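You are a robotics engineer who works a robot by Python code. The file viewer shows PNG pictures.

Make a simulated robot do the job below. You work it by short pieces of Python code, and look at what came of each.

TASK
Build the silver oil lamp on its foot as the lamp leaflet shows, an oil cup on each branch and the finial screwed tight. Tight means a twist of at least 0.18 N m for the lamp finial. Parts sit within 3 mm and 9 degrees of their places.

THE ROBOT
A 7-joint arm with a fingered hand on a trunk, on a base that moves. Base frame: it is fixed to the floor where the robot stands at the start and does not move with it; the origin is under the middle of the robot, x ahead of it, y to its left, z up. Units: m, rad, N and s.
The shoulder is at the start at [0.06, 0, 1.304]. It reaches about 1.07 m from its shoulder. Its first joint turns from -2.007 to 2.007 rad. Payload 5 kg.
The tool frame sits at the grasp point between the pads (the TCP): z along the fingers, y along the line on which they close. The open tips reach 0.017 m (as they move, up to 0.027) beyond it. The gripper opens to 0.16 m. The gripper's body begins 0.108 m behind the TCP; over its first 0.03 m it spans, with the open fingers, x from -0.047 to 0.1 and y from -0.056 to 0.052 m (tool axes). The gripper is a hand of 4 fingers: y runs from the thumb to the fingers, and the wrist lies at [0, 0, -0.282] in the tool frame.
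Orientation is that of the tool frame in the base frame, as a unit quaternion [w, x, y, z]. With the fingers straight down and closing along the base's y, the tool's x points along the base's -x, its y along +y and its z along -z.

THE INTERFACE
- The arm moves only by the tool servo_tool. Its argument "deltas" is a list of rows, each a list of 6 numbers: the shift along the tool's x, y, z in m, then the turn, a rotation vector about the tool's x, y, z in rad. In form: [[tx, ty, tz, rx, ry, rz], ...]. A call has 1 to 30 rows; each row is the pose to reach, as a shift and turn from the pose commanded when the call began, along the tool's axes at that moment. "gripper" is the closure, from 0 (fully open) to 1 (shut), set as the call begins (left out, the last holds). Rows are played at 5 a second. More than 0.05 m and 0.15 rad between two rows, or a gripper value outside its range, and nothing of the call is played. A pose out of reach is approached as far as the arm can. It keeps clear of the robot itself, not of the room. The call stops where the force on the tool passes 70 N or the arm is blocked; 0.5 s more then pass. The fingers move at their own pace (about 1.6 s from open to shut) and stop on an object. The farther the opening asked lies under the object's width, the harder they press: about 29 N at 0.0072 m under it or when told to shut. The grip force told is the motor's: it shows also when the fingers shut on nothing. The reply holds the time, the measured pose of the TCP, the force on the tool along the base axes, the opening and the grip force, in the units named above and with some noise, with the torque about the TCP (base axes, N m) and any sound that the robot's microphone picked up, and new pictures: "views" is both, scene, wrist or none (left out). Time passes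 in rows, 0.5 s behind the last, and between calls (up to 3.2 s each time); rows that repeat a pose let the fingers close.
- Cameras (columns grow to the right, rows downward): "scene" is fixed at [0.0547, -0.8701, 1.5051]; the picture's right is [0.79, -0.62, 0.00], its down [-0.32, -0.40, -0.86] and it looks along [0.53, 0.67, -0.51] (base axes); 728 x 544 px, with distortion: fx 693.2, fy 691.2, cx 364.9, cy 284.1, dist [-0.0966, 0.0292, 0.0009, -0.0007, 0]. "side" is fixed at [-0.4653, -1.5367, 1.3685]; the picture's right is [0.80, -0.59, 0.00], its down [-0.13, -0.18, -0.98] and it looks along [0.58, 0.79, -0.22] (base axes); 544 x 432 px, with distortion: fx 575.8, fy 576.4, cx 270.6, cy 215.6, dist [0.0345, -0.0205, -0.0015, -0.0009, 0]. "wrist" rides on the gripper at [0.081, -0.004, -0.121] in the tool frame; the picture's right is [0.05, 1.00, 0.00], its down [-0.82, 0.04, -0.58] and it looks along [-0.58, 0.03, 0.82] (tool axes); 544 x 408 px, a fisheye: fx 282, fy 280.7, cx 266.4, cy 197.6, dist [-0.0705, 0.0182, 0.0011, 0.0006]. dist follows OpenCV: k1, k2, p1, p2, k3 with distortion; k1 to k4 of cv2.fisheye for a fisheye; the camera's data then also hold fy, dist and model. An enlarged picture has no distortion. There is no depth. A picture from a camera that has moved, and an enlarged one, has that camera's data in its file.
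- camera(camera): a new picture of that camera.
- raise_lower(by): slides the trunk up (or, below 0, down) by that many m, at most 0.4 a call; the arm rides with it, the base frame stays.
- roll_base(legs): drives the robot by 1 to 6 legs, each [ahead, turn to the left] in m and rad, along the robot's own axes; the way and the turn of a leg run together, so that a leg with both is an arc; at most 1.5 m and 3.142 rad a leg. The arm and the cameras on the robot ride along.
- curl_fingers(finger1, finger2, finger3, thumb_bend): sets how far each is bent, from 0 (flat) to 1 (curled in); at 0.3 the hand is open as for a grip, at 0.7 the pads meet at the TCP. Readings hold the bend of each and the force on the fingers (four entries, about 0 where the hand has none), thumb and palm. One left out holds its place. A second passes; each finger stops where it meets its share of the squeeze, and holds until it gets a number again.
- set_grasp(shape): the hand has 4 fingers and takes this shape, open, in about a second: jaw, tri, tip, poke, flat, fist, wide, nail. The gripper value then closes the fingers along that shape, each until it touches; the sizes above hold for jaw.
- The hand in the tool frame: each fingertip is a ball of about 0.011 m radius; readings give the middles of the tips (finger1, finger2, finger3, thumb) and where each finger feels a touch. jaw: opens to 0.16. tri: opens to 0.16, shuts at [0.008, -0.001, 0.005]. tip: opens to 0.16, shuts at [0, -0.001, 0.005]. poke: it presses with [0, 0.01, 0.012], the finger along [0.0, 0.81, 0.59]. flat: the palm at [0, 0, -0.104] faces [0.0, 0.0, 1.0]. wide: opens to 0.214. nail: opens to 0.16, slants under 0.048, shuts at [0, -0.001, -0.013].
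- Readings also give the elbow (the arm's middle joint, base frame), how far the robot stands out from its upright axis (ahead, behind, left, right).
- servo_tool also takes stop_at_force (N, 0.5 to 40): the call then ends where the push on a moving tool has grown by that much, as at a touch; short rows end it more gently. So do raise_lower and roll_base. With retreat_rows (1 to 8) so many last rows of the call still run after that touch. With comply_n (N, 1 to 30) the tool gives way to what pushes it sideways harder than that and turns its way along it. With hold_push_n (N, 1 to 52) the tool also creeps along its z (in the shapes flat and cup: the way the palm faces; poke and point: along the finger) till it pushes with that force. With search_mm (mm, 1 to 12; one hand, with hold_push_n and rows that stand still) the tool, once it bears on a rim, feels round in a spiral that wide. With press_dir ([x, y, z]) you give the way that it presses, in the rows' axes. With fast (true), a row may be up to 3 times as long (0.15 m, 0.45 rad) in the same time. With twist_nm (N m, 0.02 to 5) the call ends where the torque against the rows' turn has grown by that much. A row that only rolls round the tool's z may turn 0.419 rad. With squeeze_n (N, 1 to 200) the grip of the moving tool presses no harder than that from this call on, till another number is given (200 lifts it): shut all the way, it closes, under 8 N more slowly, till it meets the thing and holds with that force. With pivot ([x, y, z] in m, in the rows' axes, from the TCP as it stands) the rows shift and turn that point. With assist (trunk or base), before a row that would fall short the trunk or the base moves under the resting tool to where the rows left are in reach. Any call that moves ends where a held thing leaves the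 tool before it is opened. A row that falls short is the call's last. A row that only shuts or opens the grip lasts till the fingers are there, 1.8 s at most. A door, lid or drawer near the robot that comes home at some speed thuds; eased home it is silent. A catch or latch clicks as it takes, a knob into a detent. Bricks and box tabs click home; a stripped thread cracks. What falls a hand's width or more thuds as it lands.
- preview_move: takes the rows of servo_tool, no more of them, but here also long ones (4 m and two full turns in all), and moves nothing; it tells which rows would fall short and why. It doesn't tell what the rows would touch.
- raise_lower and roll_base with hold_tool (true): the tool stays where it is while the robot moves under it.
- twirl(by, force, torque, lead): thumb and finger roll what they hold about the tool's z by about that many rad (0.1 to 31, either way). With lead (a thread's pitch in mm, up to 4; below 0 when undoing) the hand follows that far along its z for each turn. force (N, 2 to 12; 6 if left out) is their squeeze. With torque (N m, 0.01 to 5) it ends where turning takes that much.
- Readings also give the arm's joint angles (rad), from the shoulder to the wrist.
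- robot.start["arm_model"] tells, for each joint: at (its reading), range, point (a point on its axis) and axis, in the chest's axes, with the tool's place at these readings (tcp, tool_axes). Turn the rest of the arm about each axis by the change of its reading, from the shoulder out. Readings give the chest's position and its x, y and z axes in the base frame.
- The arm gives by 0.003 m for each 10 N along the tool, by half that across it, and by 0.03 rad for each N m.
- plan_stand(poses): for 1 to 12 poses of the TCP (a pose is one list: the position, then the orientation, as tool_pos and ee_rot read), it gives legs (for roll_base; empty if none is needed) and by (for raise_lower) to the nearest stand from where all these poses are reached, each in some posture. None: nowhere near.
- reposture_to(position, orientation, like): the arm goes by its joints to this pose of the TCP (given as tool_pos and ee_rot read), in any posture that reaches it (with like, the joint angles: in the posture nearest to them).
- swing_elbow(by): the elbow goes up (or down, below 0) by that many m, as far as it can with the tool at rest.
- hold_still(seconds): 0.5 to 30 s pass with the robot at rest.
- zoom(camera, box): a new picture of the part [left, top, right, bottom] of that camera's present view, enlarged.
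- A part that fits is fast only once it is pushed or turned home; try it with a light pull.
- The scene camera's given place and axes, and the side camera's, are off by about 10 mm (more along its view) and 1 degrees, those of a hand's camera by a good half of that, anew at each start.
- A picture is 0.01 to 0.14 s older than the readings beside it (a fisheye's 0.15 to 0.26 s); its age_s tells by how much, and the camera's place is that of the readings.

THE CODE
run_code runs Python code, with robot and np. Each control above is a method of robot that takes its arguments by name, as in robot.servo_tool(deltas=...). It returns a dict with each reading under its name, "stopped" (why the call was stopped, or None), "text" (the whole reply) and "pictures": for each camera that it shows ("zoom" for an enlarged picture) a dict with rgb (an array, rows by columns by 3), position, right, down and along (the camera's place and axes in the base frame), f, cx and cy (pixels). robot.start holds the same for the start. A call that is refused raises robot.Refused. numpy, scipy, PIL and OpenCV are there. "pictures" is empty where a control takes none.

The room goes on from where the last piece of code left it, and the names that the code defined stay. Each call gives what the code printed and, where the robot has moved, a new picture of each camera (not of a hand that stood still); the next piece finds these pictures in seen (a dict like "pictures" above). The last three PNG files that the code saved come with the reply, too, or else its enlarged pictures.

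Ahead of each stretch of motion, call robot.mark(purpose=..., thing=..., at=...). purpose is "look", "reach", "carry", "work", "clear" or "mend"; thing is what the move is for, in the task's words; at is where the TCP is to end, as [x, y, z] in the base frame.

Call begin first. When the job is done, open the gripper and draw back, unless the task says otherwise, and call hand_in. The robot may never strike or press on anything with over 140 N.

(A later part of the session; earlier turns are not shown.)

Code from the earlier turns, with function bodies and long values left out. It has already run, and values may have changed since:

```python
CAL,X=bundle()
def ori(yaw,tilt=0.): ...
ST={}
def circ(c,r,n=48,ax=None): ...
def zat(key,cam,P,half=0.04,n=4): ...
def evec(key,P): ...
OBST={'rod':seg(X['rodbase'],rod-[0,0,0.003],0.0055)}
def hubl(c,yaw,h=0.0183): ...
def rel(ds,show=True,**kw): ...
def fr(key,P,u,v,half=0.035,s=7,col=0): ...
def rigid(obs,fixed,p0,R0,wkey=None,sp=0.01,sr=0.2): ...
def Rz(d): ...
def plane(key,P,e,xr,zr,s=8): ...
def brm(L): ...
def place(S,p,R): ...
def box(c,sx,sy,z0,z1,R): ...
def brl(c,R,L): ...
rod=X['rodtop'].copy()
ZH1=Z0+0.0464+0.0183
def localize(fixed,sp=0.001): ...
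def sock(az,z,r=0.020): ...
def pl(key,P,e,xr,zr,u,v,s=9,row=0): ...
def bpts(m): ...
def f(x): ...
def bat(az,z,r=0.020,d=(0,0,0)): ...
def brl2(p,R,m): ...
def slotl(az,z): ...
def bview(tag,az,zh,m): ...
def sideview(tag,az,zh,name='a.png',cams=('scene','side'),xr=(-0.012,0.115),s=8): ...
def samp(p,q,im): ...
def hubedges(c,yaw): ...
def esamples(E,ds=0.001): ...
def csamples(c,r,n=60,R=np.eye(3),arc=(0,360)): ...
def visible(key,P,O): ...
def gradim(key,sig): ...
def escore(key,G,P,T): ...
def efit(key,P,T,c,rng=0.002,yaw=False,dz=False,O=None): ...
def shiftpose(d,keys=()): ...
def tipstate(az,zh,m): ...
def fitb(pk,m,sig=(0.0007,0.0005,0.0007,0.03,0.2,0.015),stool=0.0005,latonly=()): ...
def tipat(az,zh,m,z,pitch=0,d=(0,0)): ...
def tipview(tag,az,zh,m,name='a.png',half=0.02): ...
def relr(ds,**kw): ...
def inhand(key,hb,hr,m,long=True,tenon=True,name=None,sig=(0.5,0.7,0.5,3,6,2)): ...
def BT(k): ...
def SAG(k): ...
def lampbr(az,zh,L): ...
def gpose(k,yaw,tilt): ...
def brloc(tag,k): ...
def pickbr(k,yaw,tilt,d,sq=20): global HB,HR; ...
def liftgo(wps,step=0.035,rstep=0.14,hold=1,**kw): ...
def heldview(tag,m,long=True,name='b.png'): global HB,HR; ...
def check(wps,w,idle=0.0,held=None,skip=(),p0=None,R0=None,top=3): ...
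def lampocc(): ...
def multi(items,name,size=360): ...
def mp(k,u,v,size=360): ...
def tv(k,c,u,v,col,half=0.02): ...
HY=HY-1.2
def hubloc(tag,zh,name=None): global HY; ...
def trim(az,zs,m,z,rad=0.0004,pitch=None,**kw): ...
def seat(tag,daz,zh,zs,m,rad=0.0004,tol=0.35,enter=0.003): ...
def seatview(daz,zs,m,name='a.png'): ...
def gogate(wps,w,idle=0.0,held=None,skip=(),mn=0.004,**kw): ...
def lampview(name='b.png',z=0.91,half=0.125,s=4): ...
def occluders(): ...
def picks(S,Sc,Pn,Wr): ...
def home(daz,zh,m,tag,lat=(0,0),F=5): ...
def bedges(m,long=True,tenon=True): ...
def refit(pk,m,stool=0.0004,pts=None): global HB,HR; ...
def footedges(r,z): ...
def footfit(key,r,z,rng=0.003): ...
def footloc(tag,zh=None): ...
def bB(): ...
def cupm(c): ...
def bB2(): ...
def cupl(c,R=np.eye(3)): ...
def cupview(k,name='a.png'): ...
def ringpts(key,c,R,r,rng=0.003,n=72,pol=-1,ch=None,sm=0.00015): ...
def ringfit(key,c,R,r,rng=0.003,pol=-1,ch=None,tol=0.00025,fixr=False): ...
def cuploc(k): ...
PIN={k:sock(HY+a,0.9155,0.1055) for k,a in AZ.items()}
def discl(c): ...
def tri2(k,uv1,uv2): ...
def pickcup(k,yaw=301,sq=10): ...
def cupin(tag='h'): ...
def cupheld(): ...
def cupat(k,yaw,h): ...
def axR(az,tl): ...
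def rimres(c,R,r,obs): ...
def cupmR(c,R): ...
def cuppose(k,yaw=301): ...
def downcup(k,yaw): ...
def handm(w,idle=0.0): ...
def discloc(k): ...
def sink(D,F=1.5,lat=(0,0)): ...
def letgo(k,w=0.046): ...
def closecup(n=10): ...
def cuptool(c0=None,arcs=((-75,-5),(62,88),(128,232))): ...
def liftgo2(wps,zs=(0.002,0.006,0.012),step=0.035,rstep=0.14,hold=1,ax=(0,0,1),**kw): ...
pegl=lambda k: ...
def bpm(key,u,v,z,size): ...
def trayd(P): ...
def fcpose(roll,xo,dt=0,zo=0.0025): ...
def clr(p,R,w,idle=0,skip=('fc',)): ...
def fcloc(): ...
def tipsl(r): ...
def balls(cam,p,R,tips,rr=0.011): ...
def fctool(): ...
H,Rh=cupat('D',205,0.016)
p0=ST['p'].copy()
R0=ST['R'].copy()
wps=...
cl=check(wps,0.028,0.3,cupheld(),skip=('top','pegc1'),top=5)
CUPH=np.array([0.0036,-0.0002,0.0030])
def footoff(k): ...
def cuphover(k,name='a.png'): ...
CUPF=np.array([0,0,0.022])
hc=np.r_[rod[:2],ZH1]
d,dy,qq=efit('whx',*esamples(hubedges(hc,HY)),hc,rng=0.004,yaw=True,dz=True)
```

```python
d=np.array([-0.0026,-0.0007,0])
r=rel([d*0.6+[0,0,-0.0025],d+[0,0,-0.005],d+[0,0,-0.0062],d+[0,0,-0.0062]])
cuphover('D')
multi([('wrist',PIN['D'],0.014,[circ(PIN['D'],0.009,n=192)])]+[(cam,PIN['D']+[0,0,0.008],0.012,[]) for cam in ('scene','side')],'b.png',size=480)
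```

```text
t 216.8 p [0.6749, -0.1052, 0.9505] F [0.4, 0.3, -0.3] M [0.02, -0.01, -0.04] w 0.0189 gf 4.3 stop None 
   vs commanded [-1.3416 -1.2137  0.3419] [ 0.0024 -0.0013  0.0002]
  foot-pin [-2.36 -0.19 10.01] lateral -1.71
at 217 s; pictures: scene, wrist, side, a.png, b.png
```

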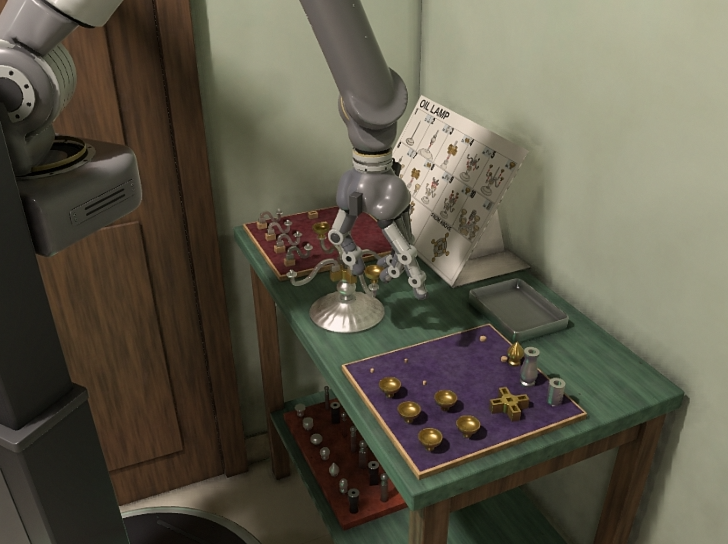

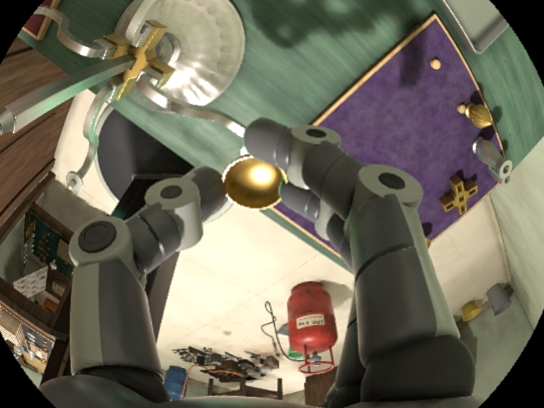

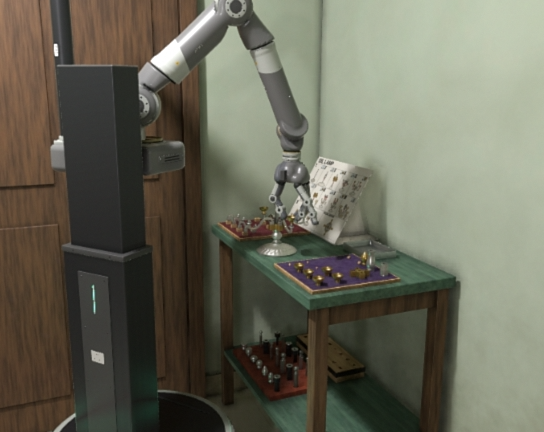

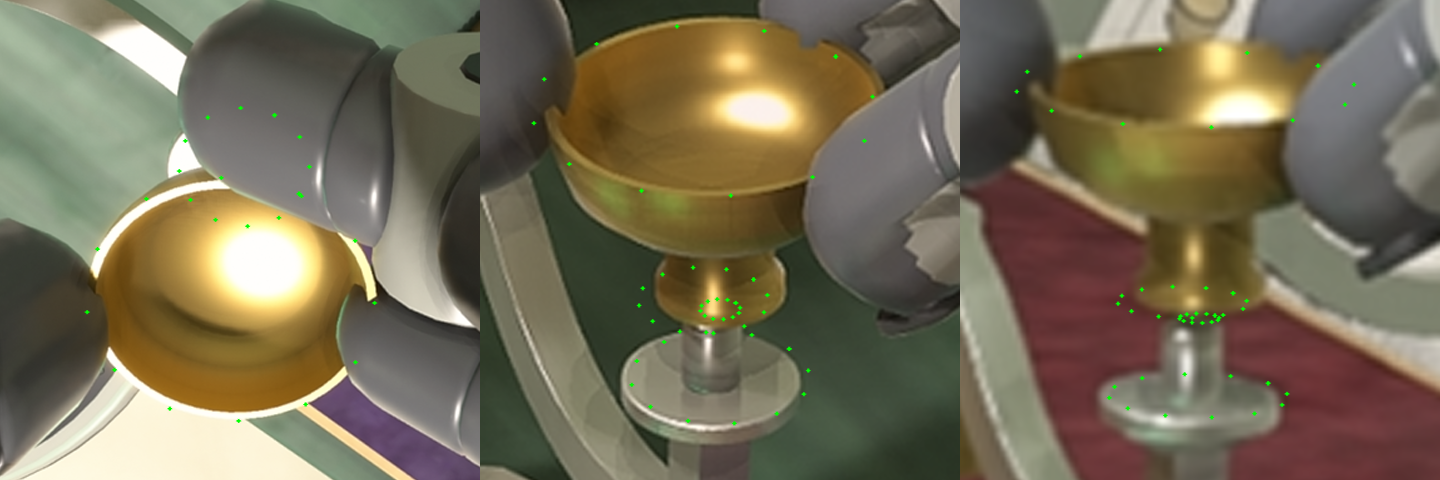

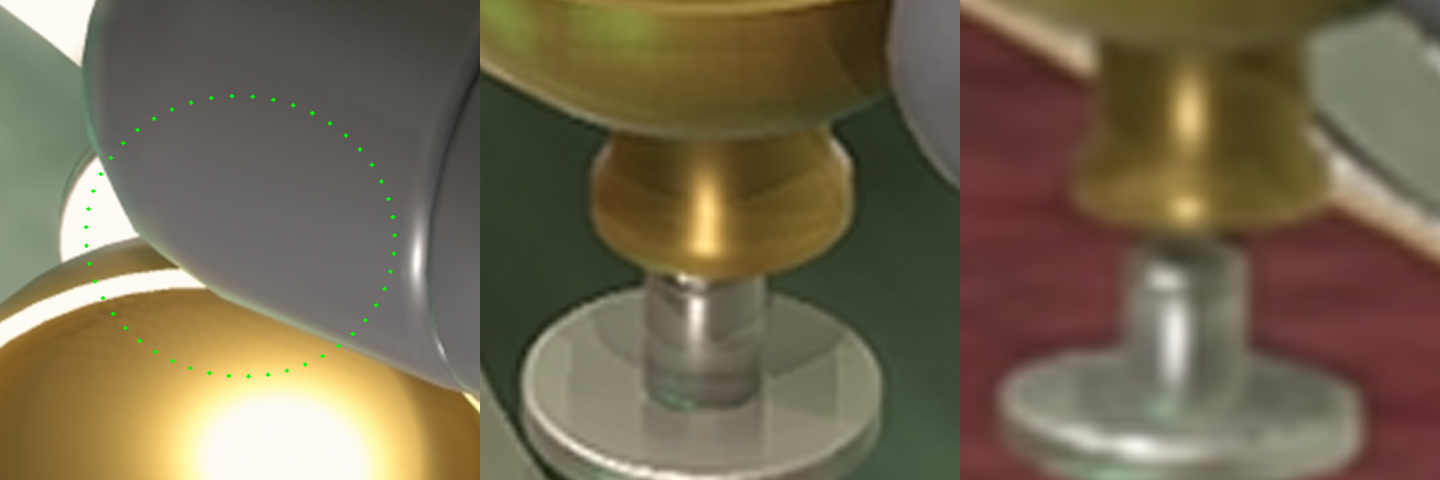

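```python
r=sink(0.0113,lat=(-0.45,0.6)); print(r['fingertips'],r['finger forces']); cuphover('D')
```

```text
t 218.8 p [0.6765, -0.1047, 0.9407] F [0.4, 0.4, 1.4] M [0.02, -0.02, 0.0] w 0.0189 gf 4.7 stop None 
   vs commanded [ 1.229  -0.568   2.0903] [-0.0007 -0.0001 -0.0004]
[[0.0301, 0.0052, 0.004], [0.0008, 0.0243, 0.0068], [-0.03, 0.0985, 0.0032], [-0.0006, -0.0271, 0.0034]] [0.0, 4.3, 0.0, 0.0, 4.4, 0.0]
  foot-pin [-2.19  0.11 -0.24] lateral -1.76
at 219 s; pictures: scene, wrist, side, a.png
```

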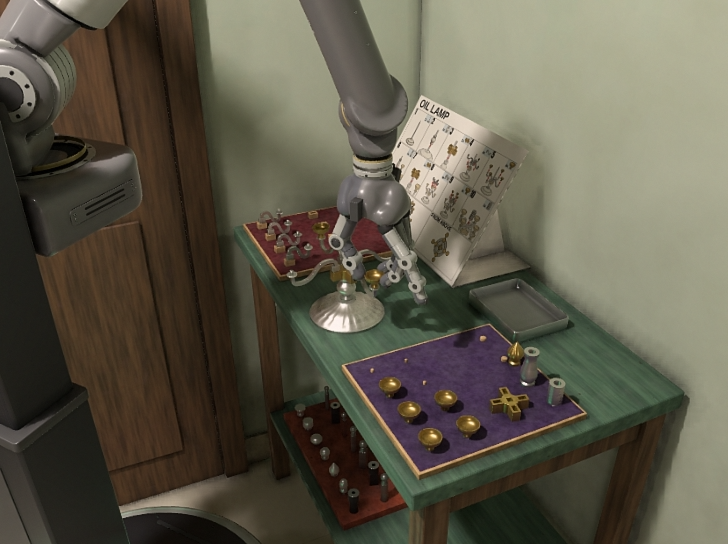

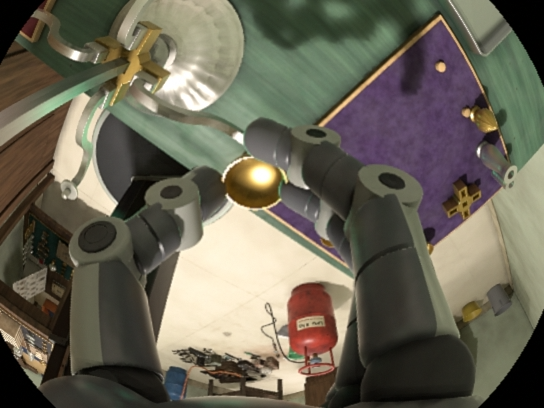

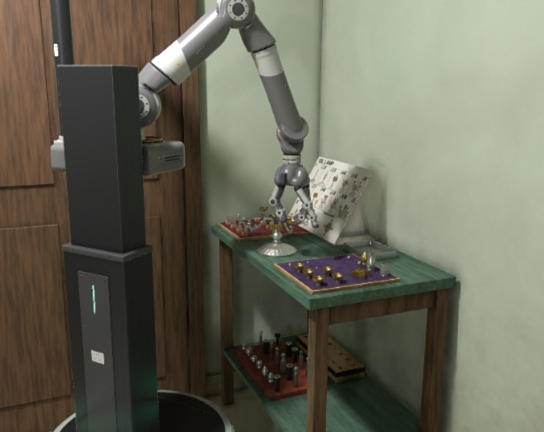

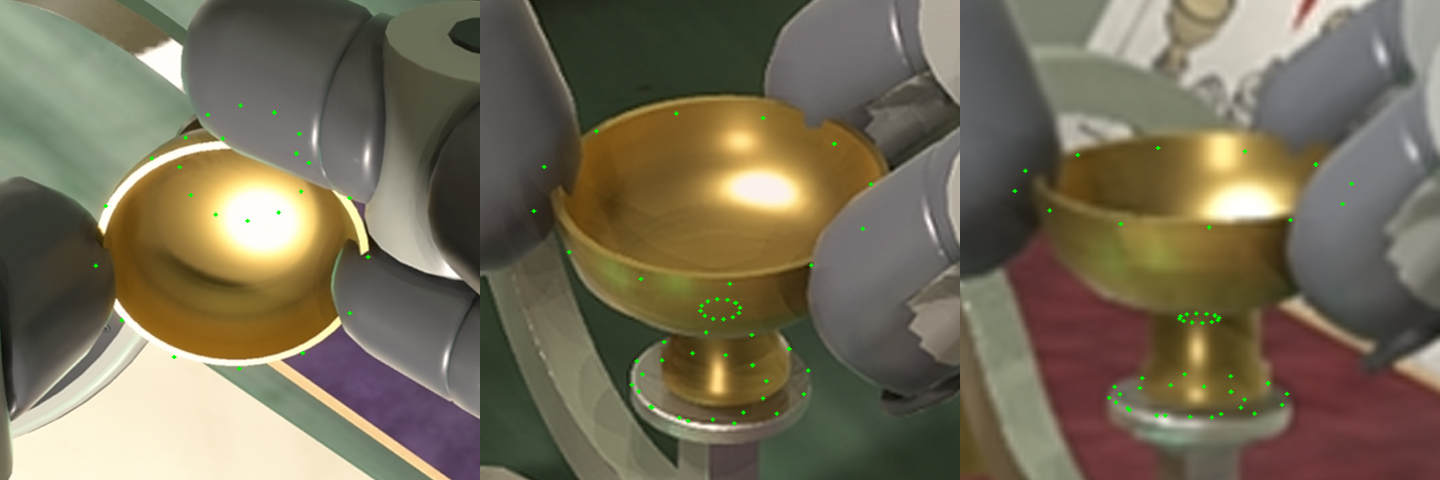

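```python
r=letgo('D',0.046)
multi([(cam,PIN['D']+[0,0,0.012],0.025,[]) for cam in ('wrist','scene','side')],'b.png',size=300)
CT=np.array([0.0075,-0.0017,0.0042])
G,Rg=cuppose('c3',211); p0=ST['p'].copy(); R0=ST['R'].copy()
wps=[(p0+[0,0,0.028],R0),(p0+[-0.025,-0.045,0.04],ori(207)),(G+[0.015,0.03,0.105],Rg),(G+[0,0,0.055],Rg),(G+[0,0,0.027],Rg)]
check([(G,Rg)],0.046,0.0,p0=G+[0,0,0.027],R0=Rg,skip=('c3',),top=4); check([(G+[0,0,0.02],Rg)],0.027,0.25,p0=G,R0=Rg,skip=('c3',),top=4)
robot.mark(purpose='reach',thing='oil cup',at=[float(a) for a in G])
r=gogate(wps,0.046,0.0,hold=1,step=0.035)
cuploc('c3'); cupview('c3')
```

```text
t 220.2 p [0.6764, -0.1047, 0.9408] F [0.07, 0.24, -0.32] M [-0.01, -0.04, 0.04] w 0.0456 gf 0.1 stop None 
   vs commanded [ 0.4907 -0.3047  1.1363] [-0.0002 -0.0002  0.    ]
[[0.03, 0.0329, 0.0074], [0.0005, 0.0347, 0.0063], [-0.0297, 0.1227, -0.0135], [0.0001, -0.0354, 0.0038]]
  check: c8 4mm @0.80 [-0.03   0.125 -0.015]; c6 6mm @0.80 [ 0.     0.056 -0.012]; top 7mm @0.80 [0.    0.034 0.005]; c5 11mm @0.80 [ 0.     0.041 -0.001]
  check: c8 8mm @0.00 [-0.03   0.098  0.003]; c6 9mm @0.00 [-0.03   0.098  0.003]; top 12mm @0.00 [0.    0.024 0.005]; c5 14mm @0.00 [ 0.     0.032 -0.001]
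  check: KD 7mm @0.00 [0.    0.034 0.005]; c3 20mm @0.98 [ 0.    -0.036  0.004]; c5 23mm @0.98 [0.    0.034 0.005]
t 222.9 p [0.5953, -0.2469, 0.8628] F [0.7, 0.4, 1.0] M [0.02, 0.0, 0.0] w 0.0459 gf 0.1 stop None 
   vs commanded [ 0.9477 -0.0288 -1.3043] [-0.001  -0.0021  0.0001]
   q [1.288, 0.899, 0.126, 1.976, -0.435, 0.332, 0.517]
  cup c3 seen off by [-1.52  0.15  0.  ] r 17.00 n 63
at 223 s; pictures: scene, wrist, side, b.png, a.png
```

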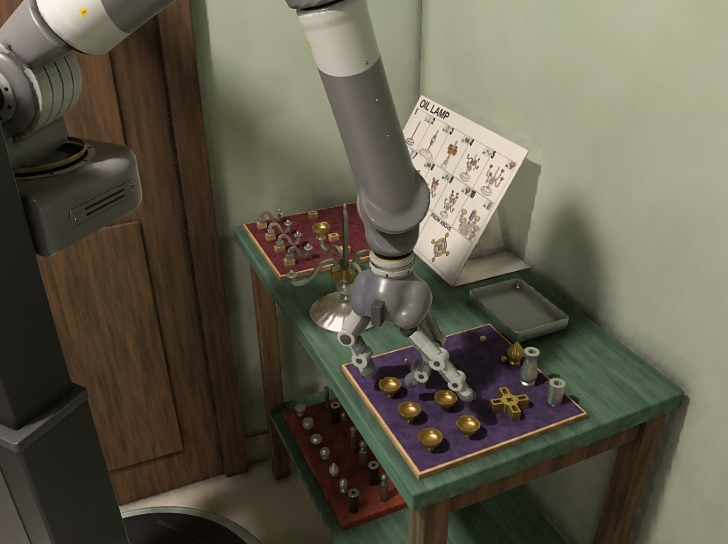

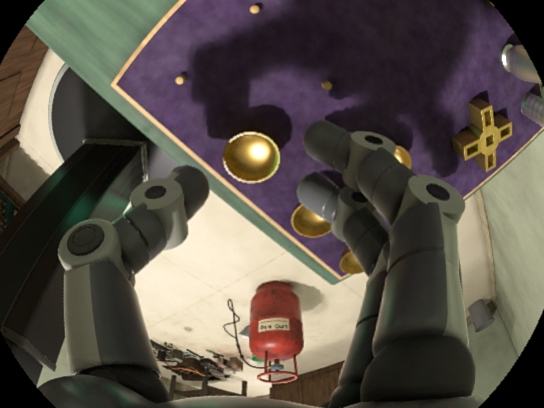

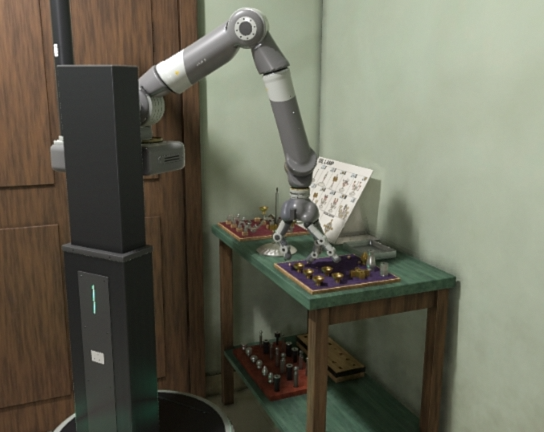

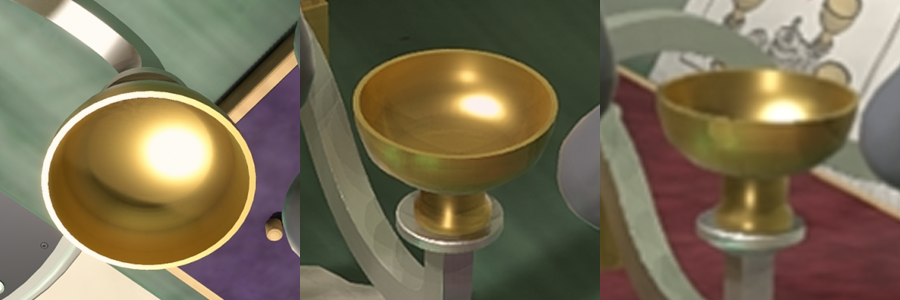

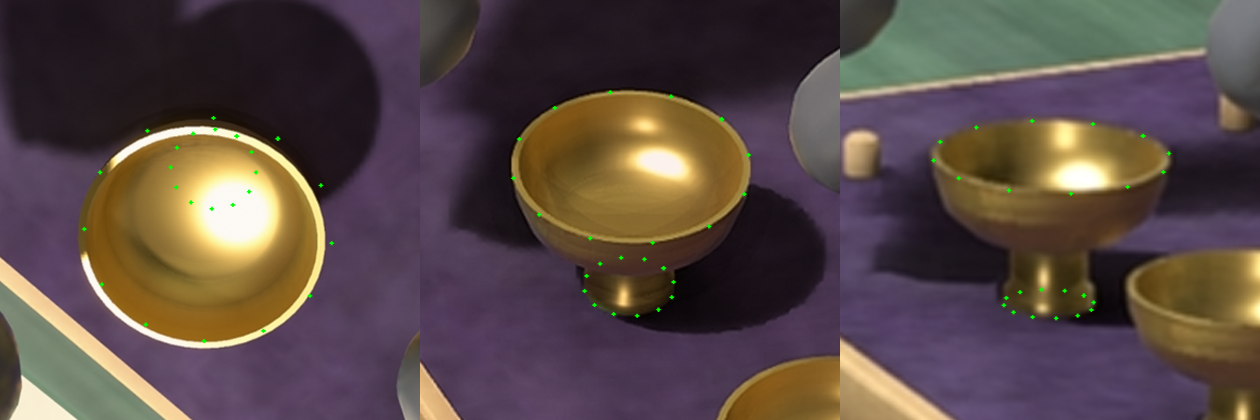

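```python
def minclr(p,R,w,idle,skip):
    Hm=handm(w,idle); P=p+Hm[:,:3]@R.T; best=(1,'')
    for k,O in OBST.items():
        if k in skip or np.linalg.norm(O[0,:2]-p[:2])>0.3: continue
        d=(np.linalg.norm(P[:,None]-O[None,:,:3],axis=2)-Hm[:,3:]-O[None,:,3]).min()
        if d<best[0]: best=(d,k)
    return best
def scanyaw(k,ys,w=0.046):
    for y in ys:
        G,R=cuppose(k,y); a=[minclr(G,R,*x,(k,)) for x in ((w,0),(0.027,0.1),(0.027,0.2),(0.027,0.28))]; m=min(a); print(y,'%.0f %s'%(m[0]*1000,m[1]),end=' | ')
    print()
scanyaw('c3',range(180,300,6))
```

```text
180 -7 c7 | 186 -9 c7 | 192 -6 c7 | 198 2 c7 | 204 1 c8 | 210 -1 c8 | 216 -1 c6 | 222 -8 c6 | 228 -14 c6 | 234 -14 c6 | 240 -9 c6 | 246 -2 c6 | 252 6 c6 | 258 14 pegc4 | 264 13 pegc4 | 270 14 pegc4 | 276 15 pegc4 | 282 17 pegc4 | 288 18 c5 | 294 14 c5 |
at 223 s; pictures: none, as the robot has not moved
```

```python
CUPH=np.array([0.0072,-0.0018,0.002])
def scanpin(k,ys):
    for y in ys:
        G,R=cupat(k,y,0); a=[minclr(G,R,*x,()) for x in ((0.046,0),(0.027,0.25))]; m=min(a); print(y,'%.0f %s'%(m[0]*1000,m[1]),end=' | ')
    print()
scanpin('C',range(190,400,10))
G,Rg=cuppose('c3',264)
r=gogate([(G+[0,0,0.024],Rg)],0.046,0.0,hold=0,rstep=0.14)
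t,rad=downcup('c3',264)
if abs(t[0]-0.0075)<0.003 and abs(t[1]+0.0015)<0.003:
    r=closecup(); t,rad=cuptool()
c=ST['p']+ST['R']@t
multi([(cam,c-[0,0,0.008],0.024,cupl(c)) for cam in ('wrist','scene','side')],'a.png',size=480)
```

```text
190 13 LC | 200 13 LC | 210 8 LC | 220 5 LC | 230 4 KD | 240 7 LC | 250 5 LD | 260 -1 LD | 270 -2 rod | 280 -19 rod | 290 -5 rod | 300 -1 LB | 310 4 LB | 320 4 KB | 330 8 KB | 340 12 LC | 350 12 LC | 360 13 LC | 370 13 LC | 380 12 LC | 390 12 LC | 
  check: c3 17mm @0.92 [ 0.    -0.036  0.004]; c5 23mm @0.00 [0.    0.034 0.005]; c6 27mm @0.04 [ 0.     0.056 -0.012]
t 225.0 p [0.599, -0.2503, 0.8621] F [0.2, 1.2, 0.2] M [-0.01, -0.03, 0.02] w 0.0459 gf 0.0 stop None 
   vs commanded [-1.5982 -0.8379  0.9414] [-0.0008 -0.0016 -0.0019]
   q [1.414, 0.927, 0.271, 1.958, -0.778, 0.398, -0.154]
  cup c3 seen off by [-0.78 -0.17  0.  ] r 17.07 n 65
t 226.2 p [0.5997, -0.2501, 0.8361] F [0.1, -0.6, 0.8] M [0.01, -0.03, -0.01] w 0.0459 gf 0.1 stop None 
   vs commanded [-1.0884 -0.3393 -0.9596] [ 0.0007 -0.0009  0.0028]
   q [1.382, 0.984, 0.237, 1.929, -0.782, 0.358, -0.129]
  cup in tool [ 6.39 -2.01  2.  ] r 16.98 -> by size [ 6.1  -2.02  2.47] n 68/68
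t 229.2 p [0.5998, -0.2501, 0.8361] F [-0.2, -0.15, -0.02] M [-0.01, 0.02, -0.04] w 0.0191 gf 5.3 stop None 
   vs commanded [-0.1891 -0.0832 -0.2679] [-0.0009  0.0006  0.0002]
[[0.0299, 0.0103, 0.0065], [0.0, 0.0226, 0.0057], [-0.0299, 0.0966, 0.0025], [0.0007, -0.0236, 0.0034]] [2.0, 2.1, 0.0, 0.1, 4.1, 0.1] [[0.0216, 0.0058, 0.004], [0.0039, 0.0139, 0.0041], None, [0.0042, -0.0137, 0.0011]]
  cup in tool [ 5.98 -0.6   2.  ] r 17.50 -> by size [ 7.95 -0.54 -1.12] n 58/68
at 229 s; pictures: scene, wrist, side, a.png
```

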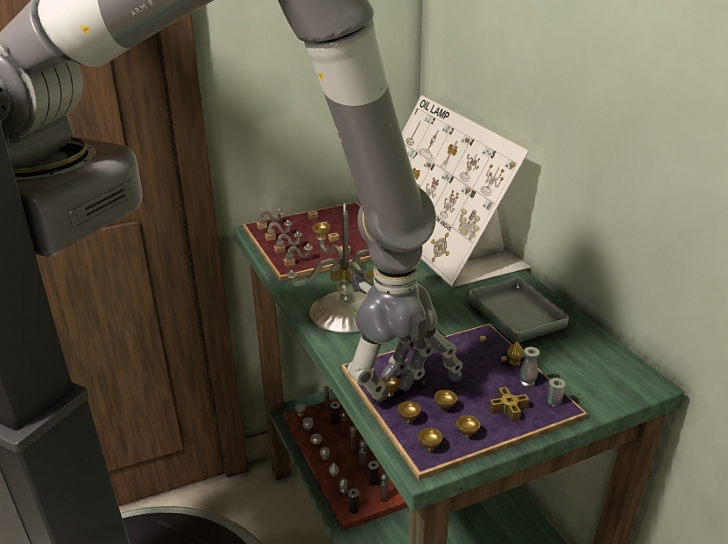

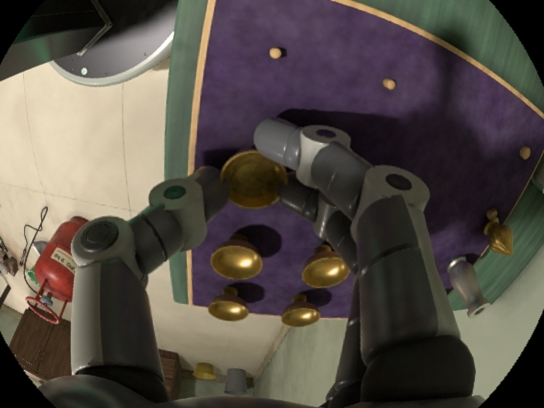

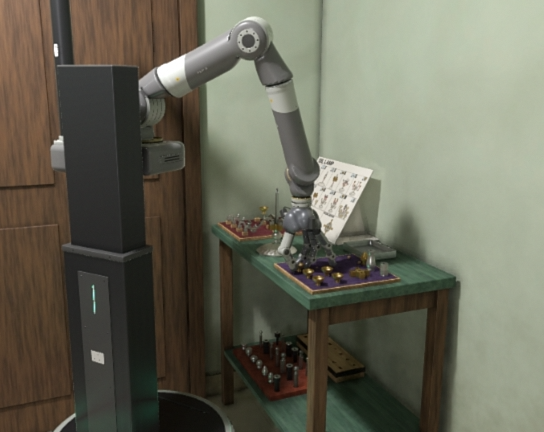

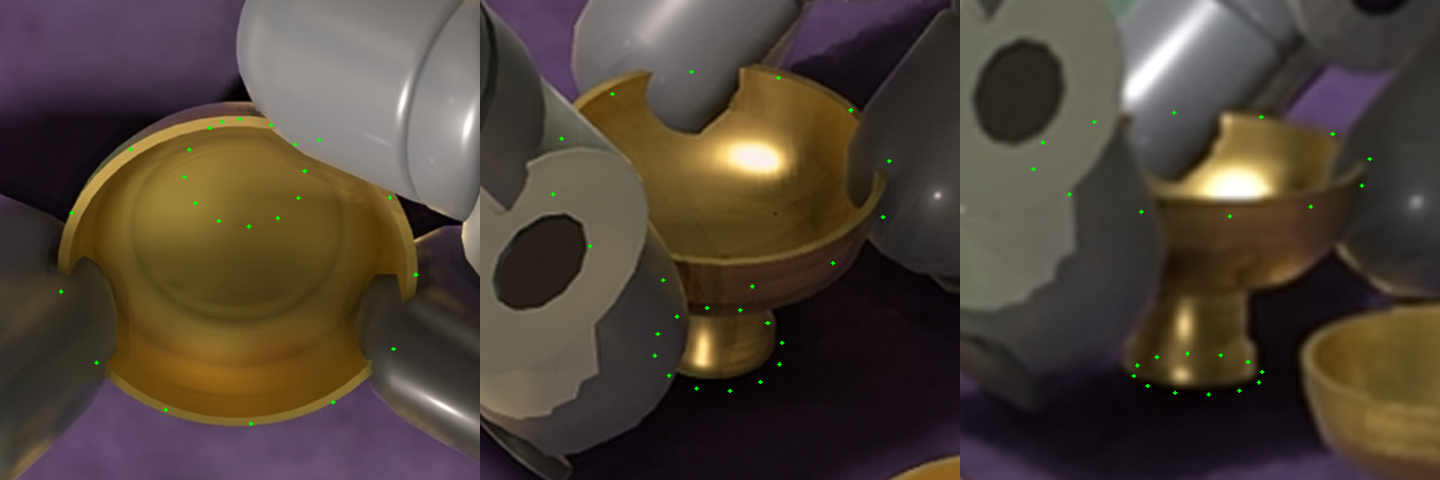

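```python
OBST.pop('c3',None); CUPH=np.array([0.0068,-0.0006,0.0006]); CUPF=np.array([-0.0009,-0.0007,0.022])
def cupat(k,yaw,h):
    R=ori(yaw); return PIN[k]+[0,0,h]-R@(CUPH+CUPF),R
H,Rh=cupat('C',200,0.0135); p0=ST['p'].copy(); R0=ST['R'].copy()
wps=[(p0+[-0.002,0.003,0.035],R0),(np.array([0.58,-0.19,0.95]),ori(245)),(np.array([0.575,-0.09,0.985]),ori(218)),(H+[-0.004,-0.022,0.028],ori(202)),(H+[0,0,0.01],Rh),(H,Rh)]
cl=check(wps,0.027,0.3,cupheld(),skip=('top',),top=5)
if cl>0.002:
    robot.mark(purpose='carry',thing='oil cup',at=[float(a) for a in H-[0,0,0.0135]])
    r=liftgo2(wps,squeeze_n=4); print(r['fingertips'],r['finger forces'])
    cuphover('C')
    multi([('wrist',PIN['C'],0.014,[circ(PIN['C'],0.009,n=192)])]+[(cam,PIN['C']+[0,0,0.008],0.012,[]) for cam in ('scene','side')],'b.png',size=480)
```

```text
check: LC 3mm @0.98 [ 0.007 -0.001  0.018]; pegc4 21mm @0.00 [ 0.     0.046 -0.012]; c6 23mm @0.00 [-0.03   0.091  0.001]; c5 30mm @0.00 [-0.006 -0.001  0.004]; pegc1 31mm @0.00 [0.03  0.009 0.005]
t 233.0 p [0.5918, 0.0147, 0.9514] F [0.1, -0.2, -1.1] M [-0.03, 0.04, -0.02] w 0.0188 gf 2.8 stop None 
   vs commanded [-0.3712  0.3237  0.5428] [-0.0016  0.0022 -0.002 ]
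   q [0.668, 0.548, 0.079, 2.4, -0.271, 0.234, 1.213]
[[0.0299, 0.0103, 0.0065], [0.0, 0.0226, 0.0057], [-0.0306, 0.1091, -0.0031], [0.0, -0.0251, 0.0041]] [1.6, 2.2, 0.0, 0.0, 2.8, 0.0]
  foot-pin [-0.3   0.18 13.86] lateral -0.35
at 233 s; pictures: scene, wrist, side, a.png, b.png
```

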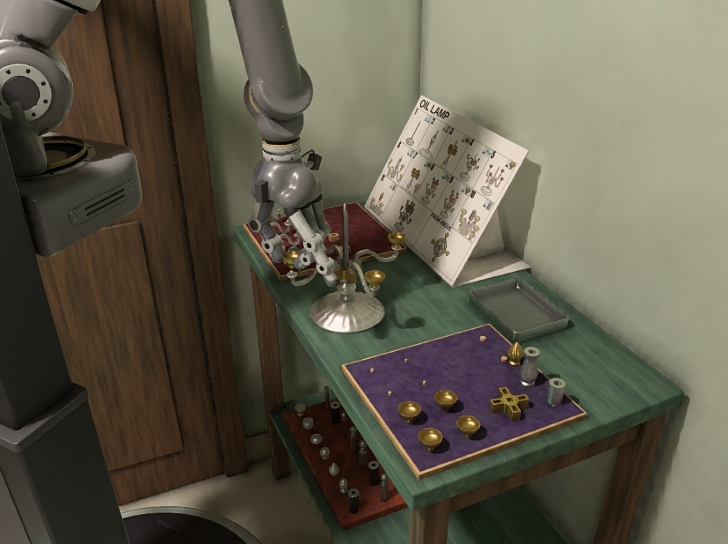

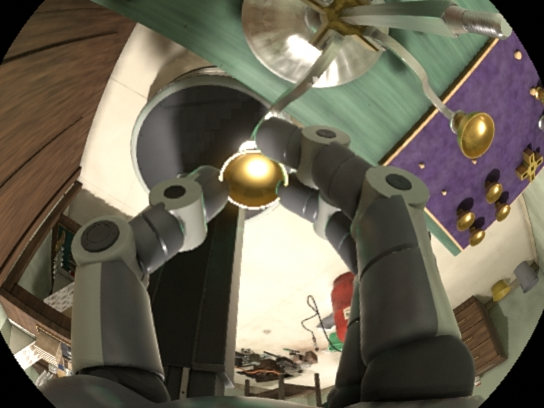

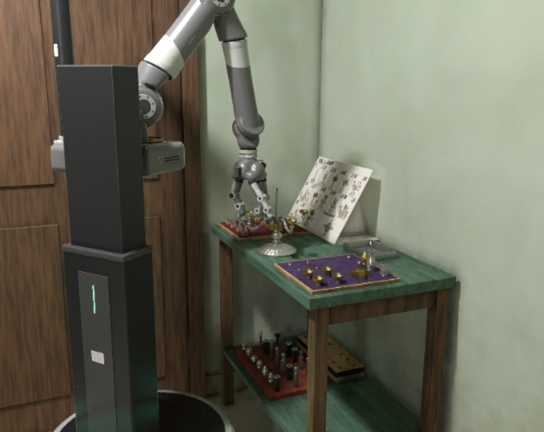

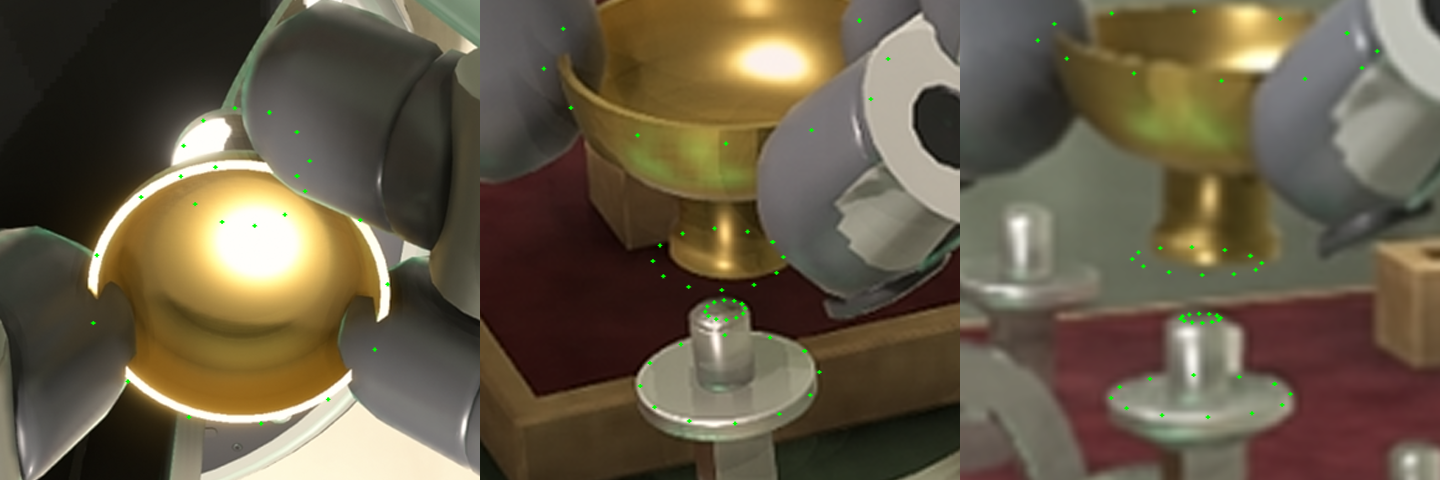

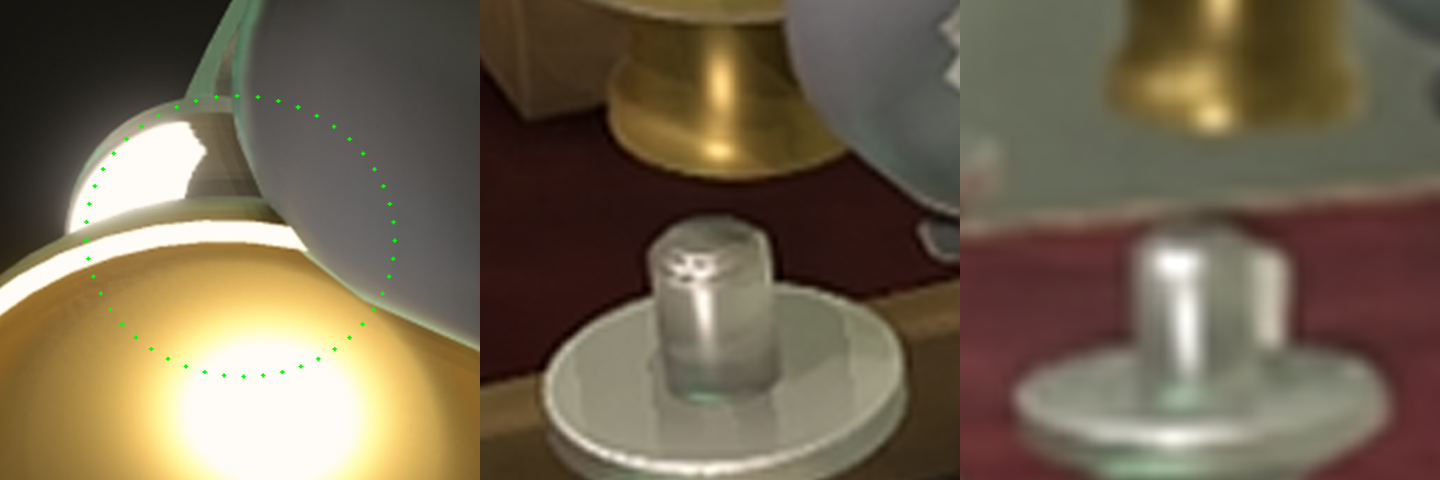

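```python
def cupfine(k):
    multi([('wrist',PIN[k],0.014,[circ(PIN[k],0.009,n=192)])]+[(cam,PIN[k]+[0,0,0.008],0.012,[]) for cam in ('scene','side')],'b.png',size=480)
    print('  foot-pin model',(footoff(k)*1000).round(2),'in tool',(footoff(k)@ST['R']*1000).round(2),'lateral %.2f'%(footoff(k)@evec('msc1',PIN[k])*1000))
d=np.array([-0.0016,0.0002,0])
r=rel([d*0.6+[0,0,-0.002],d+[0,0,-0.0037],d+[0,0,-0.0043]]); cupfine('C')
```

```text
t 233.8 p [0.5902, 0.0149, 0.9457] F [0.3, 0.3, -0.7] M [0.01, -0.02, 0.01] w 0.0188 gf 3.3 stop None 
   vs commanded [ 0.0105 -0.6055 -0.3924] [-0.0006 -0.0007  0.0001]
  foot-pin model [-1.88  0.06  9.37] in tool [-1.77 -0.68 -9.37] lateral -1.64
at 234 s; pictures: scene, wrist, side, b.png
```

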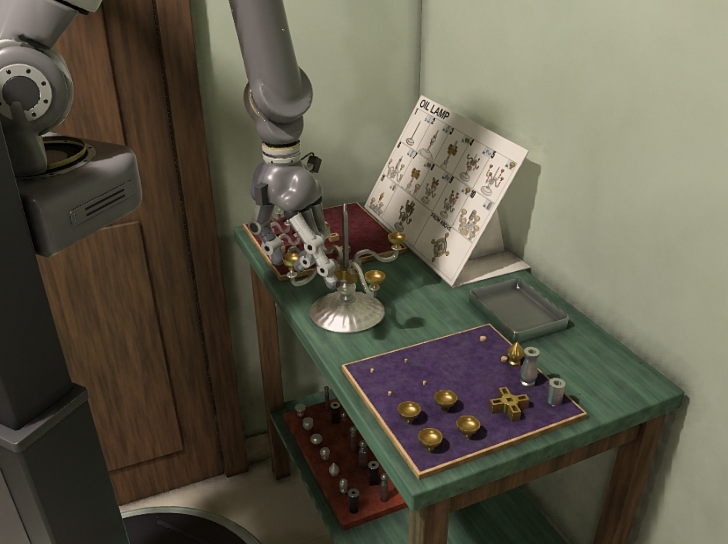

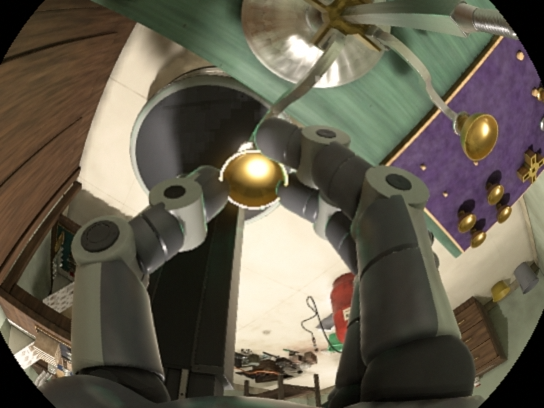

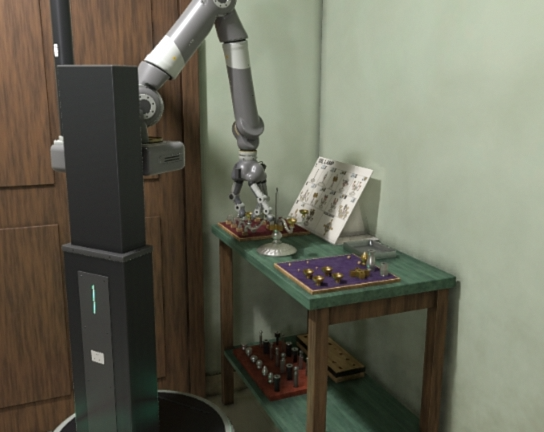

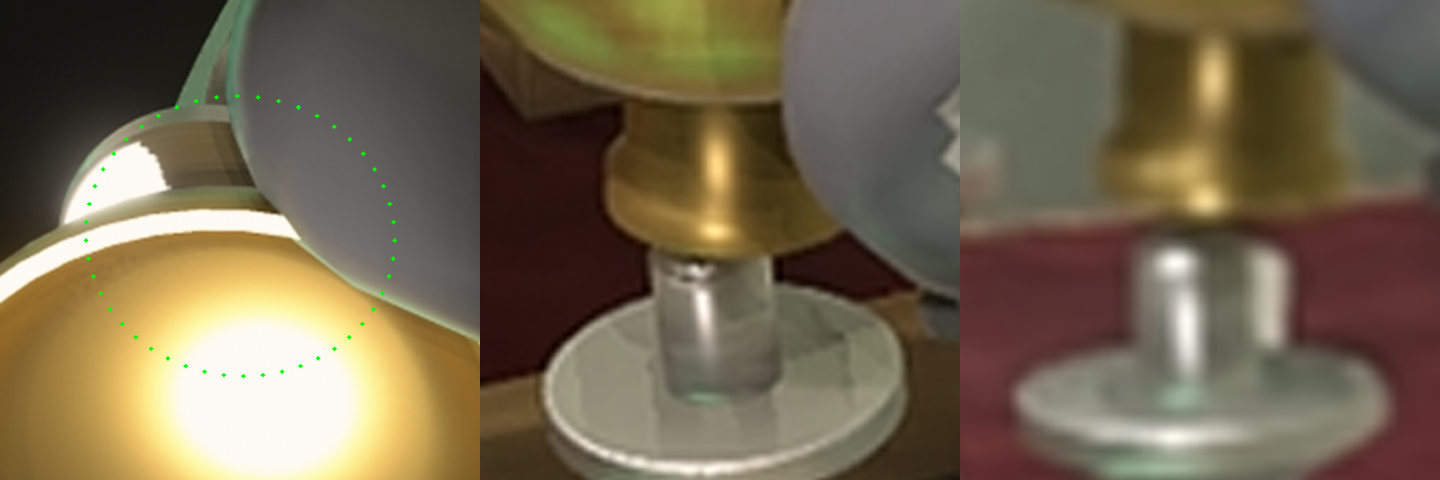

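```python
def sink(D,F=1.5,lat=(0,0)):
    c=np.r_[lat,0]/1000; n=int(np.ceil((D-0.001)/0.0013))
    return rel([c*0.7+[0,0,-0.0003],c+[0,0,-0.001]]+[c+[0,0,-0.001-(D-0.001)*(i+1)/n] for i in range(n)],stop_at_force=F)
r=sink(0.0112,lat=(-1.0,0.85)); print(r['fingertips'],r['finger forces']); cupfine('C')
```

```text
t 236.8 p [0.5903, 0.0162, 0.9364] F [-0.6, -0.1, 0.8] M [-0.02, -0.02, -0.02] w 0.0188 gf 2.9 stop stopped in row 10: the force on the tool changed by as much as was asked; the commanded pose now lies on the row's line, as far along as the tool got 
[[0.0299, 0.0103, 0.0065], [0.0, 0.0226, 0.0057], [-0.0306, 0.1091, -0.0031], [0.0, -0.0251, 0.0041]] [1.6, 2.3, 0.0, 0.0, 3.1, 0.0]
  foot-pin model [-2.36  1.84 -0.78] in tool [-1.6  -2.53  0.79] lateral -2.98
at 237 s; pictures: scene, wrist, side, b.png
```

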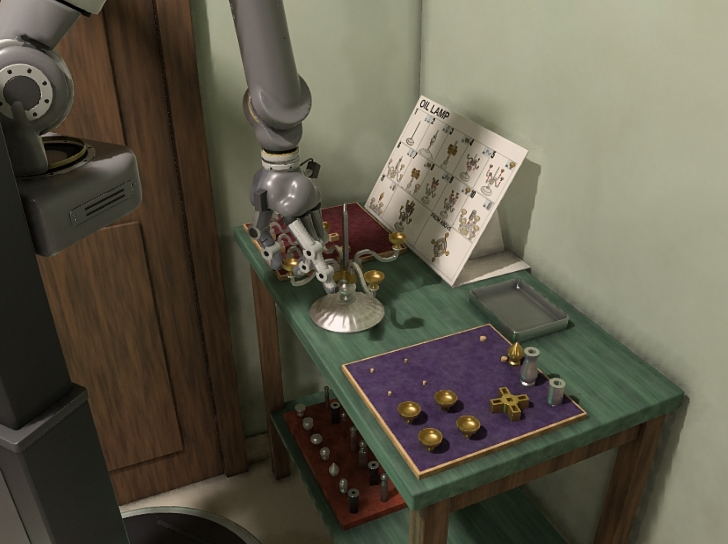

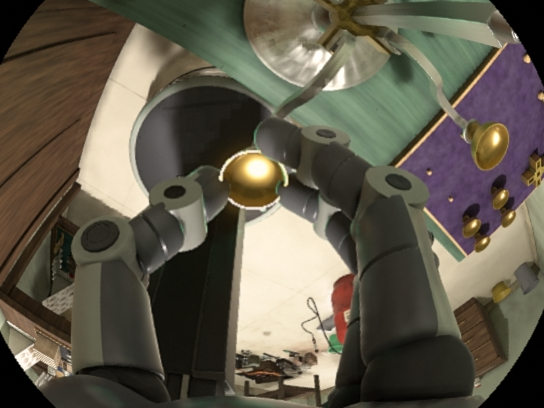

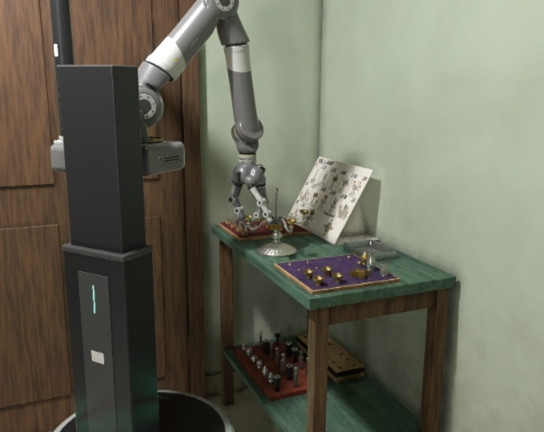

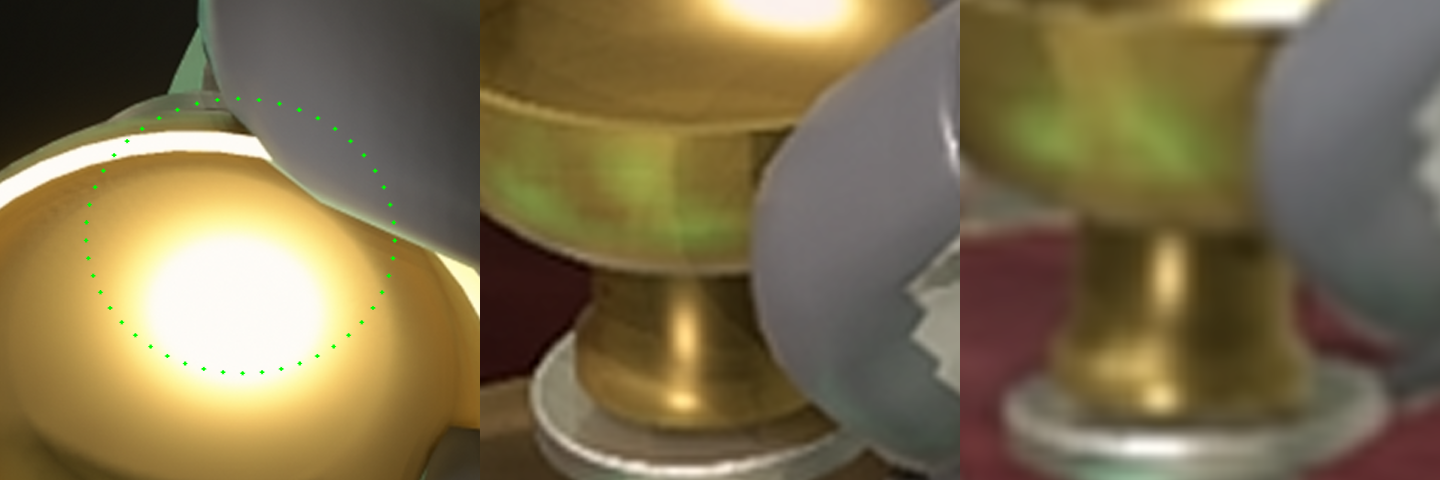

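```python
r=letgo('C',0.046)
multi([(cam,PIN['C']+[0,0,0.012],0.025,[]) for cam in ('wrist','scene','side')],'b.png',size=300)
print(OBST['vase'][[0,-1]],OBST['fin'][[0,-1]],OBST['rib'][[0,-1]])
VT=np.array([0.0115,-0.0017,0.0052])
def vpose(yaw): R=ori(yaw); return X['vase']+[0,0,-0.011]-R@VT,R
for y in range(240,330,10):
    G,R=vpose(y); a=[minclr(G,R,*x,('vase',)) for x in ((0.036,0),(0.012,0.1),(0.012,0.28))]; m=min(a); print(y,'%.0f %s'%(m[0]*1000,m[1]),end=' | ')
G,Rg=vpose(282); p0=ST['p'].copy(); R0=ST['R'].copy()
wps=[(p0+[0,0,0.03],R0),(p0+[0,-0.04,0.055],ori(206)),(np.array([0.63,-0.16,0.99]),ori(230)),(np.array([0.72,-0.29,0.96]),ori(265)),(G+[-0.005,0.005,0.06],Rg),(G+[0,0,0.034],Rg)]
robot.mark(purpose='reach',thing='vase sleeve',at=[float(a) for a in G])
r=gogate(wps,0.046,0.0,hold=1)
vl=lambda c,R=np.eye(3):[circ(c,0.012,ax=R),circ(c,0.00585,ax=R),circ(c-R[:,2]*0.062,0.011,ax=R)]
multi([(cam,X['vase']-[0,0,0.025],0.045,vl(X['vase'])) for cam in ('wrist','scene','side')],'a.png',size=520)
```

```text
t 238.2 p [0.5904, 0.0161, 0.9361] F [0.18, 0.07, 0.38] M [-0.03, 0.0, 0.01] w 0.0458 gf 0.0 stop None 
   vs commanded [ 0.126  -0.0503 -0.285 ] [-0.      0.0002 -0.0001]
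[[0.0301, 0.0325, 0.0069], [0.0002, 0.0339, 0.006], [-0.0299, 0.1246, -0.0137], [0.0004, -0.0361, 0.0051]]
[[ 0.7899 -0.3575  0.82    0.014 ]
 [ 0.7899 -0.3575  0.868   0.014 ]] [[ 0.8129 -0.3094  0.835   0.0135]
 [ 0.8129 -0.3094  0.8441  0.0135]] [[ 0.7879 -0.4133  0.82    0.014 ]
 [ 0.7879 -0.4133  0.8416  0.014 ]]
240 18 fin | 250 16 fin | 260 14 fin | 270 12 fin | 280 8 fin | 290 4 fin | 300 2 fin | 310 2 fin | 320 4 fin |   check: KC 6mm @0.00 [0.    0.034 0.005]; LC 15mm @0.00 [0.03  0.034 0.005]; vase 21mm @0.99 [ 0.    -0.036  0.004]
t 241.9 p [0.7928, -0.3669, 0.9021] F [-0.3, -0.2, -0.1] M [-0.01, -0.01, -0.02] w 0.0458 gf 0.1 stop None 
   vs commanded [-1.5321  0.8993 -1.4225] [0.0045 0.003  0.0032]
   q [1.333, 1.243, 0.429, 1.07, -0.806, 1.091, -0.927]
at 242 s; pictures: scene, wrist, side, b.png, a.png
```

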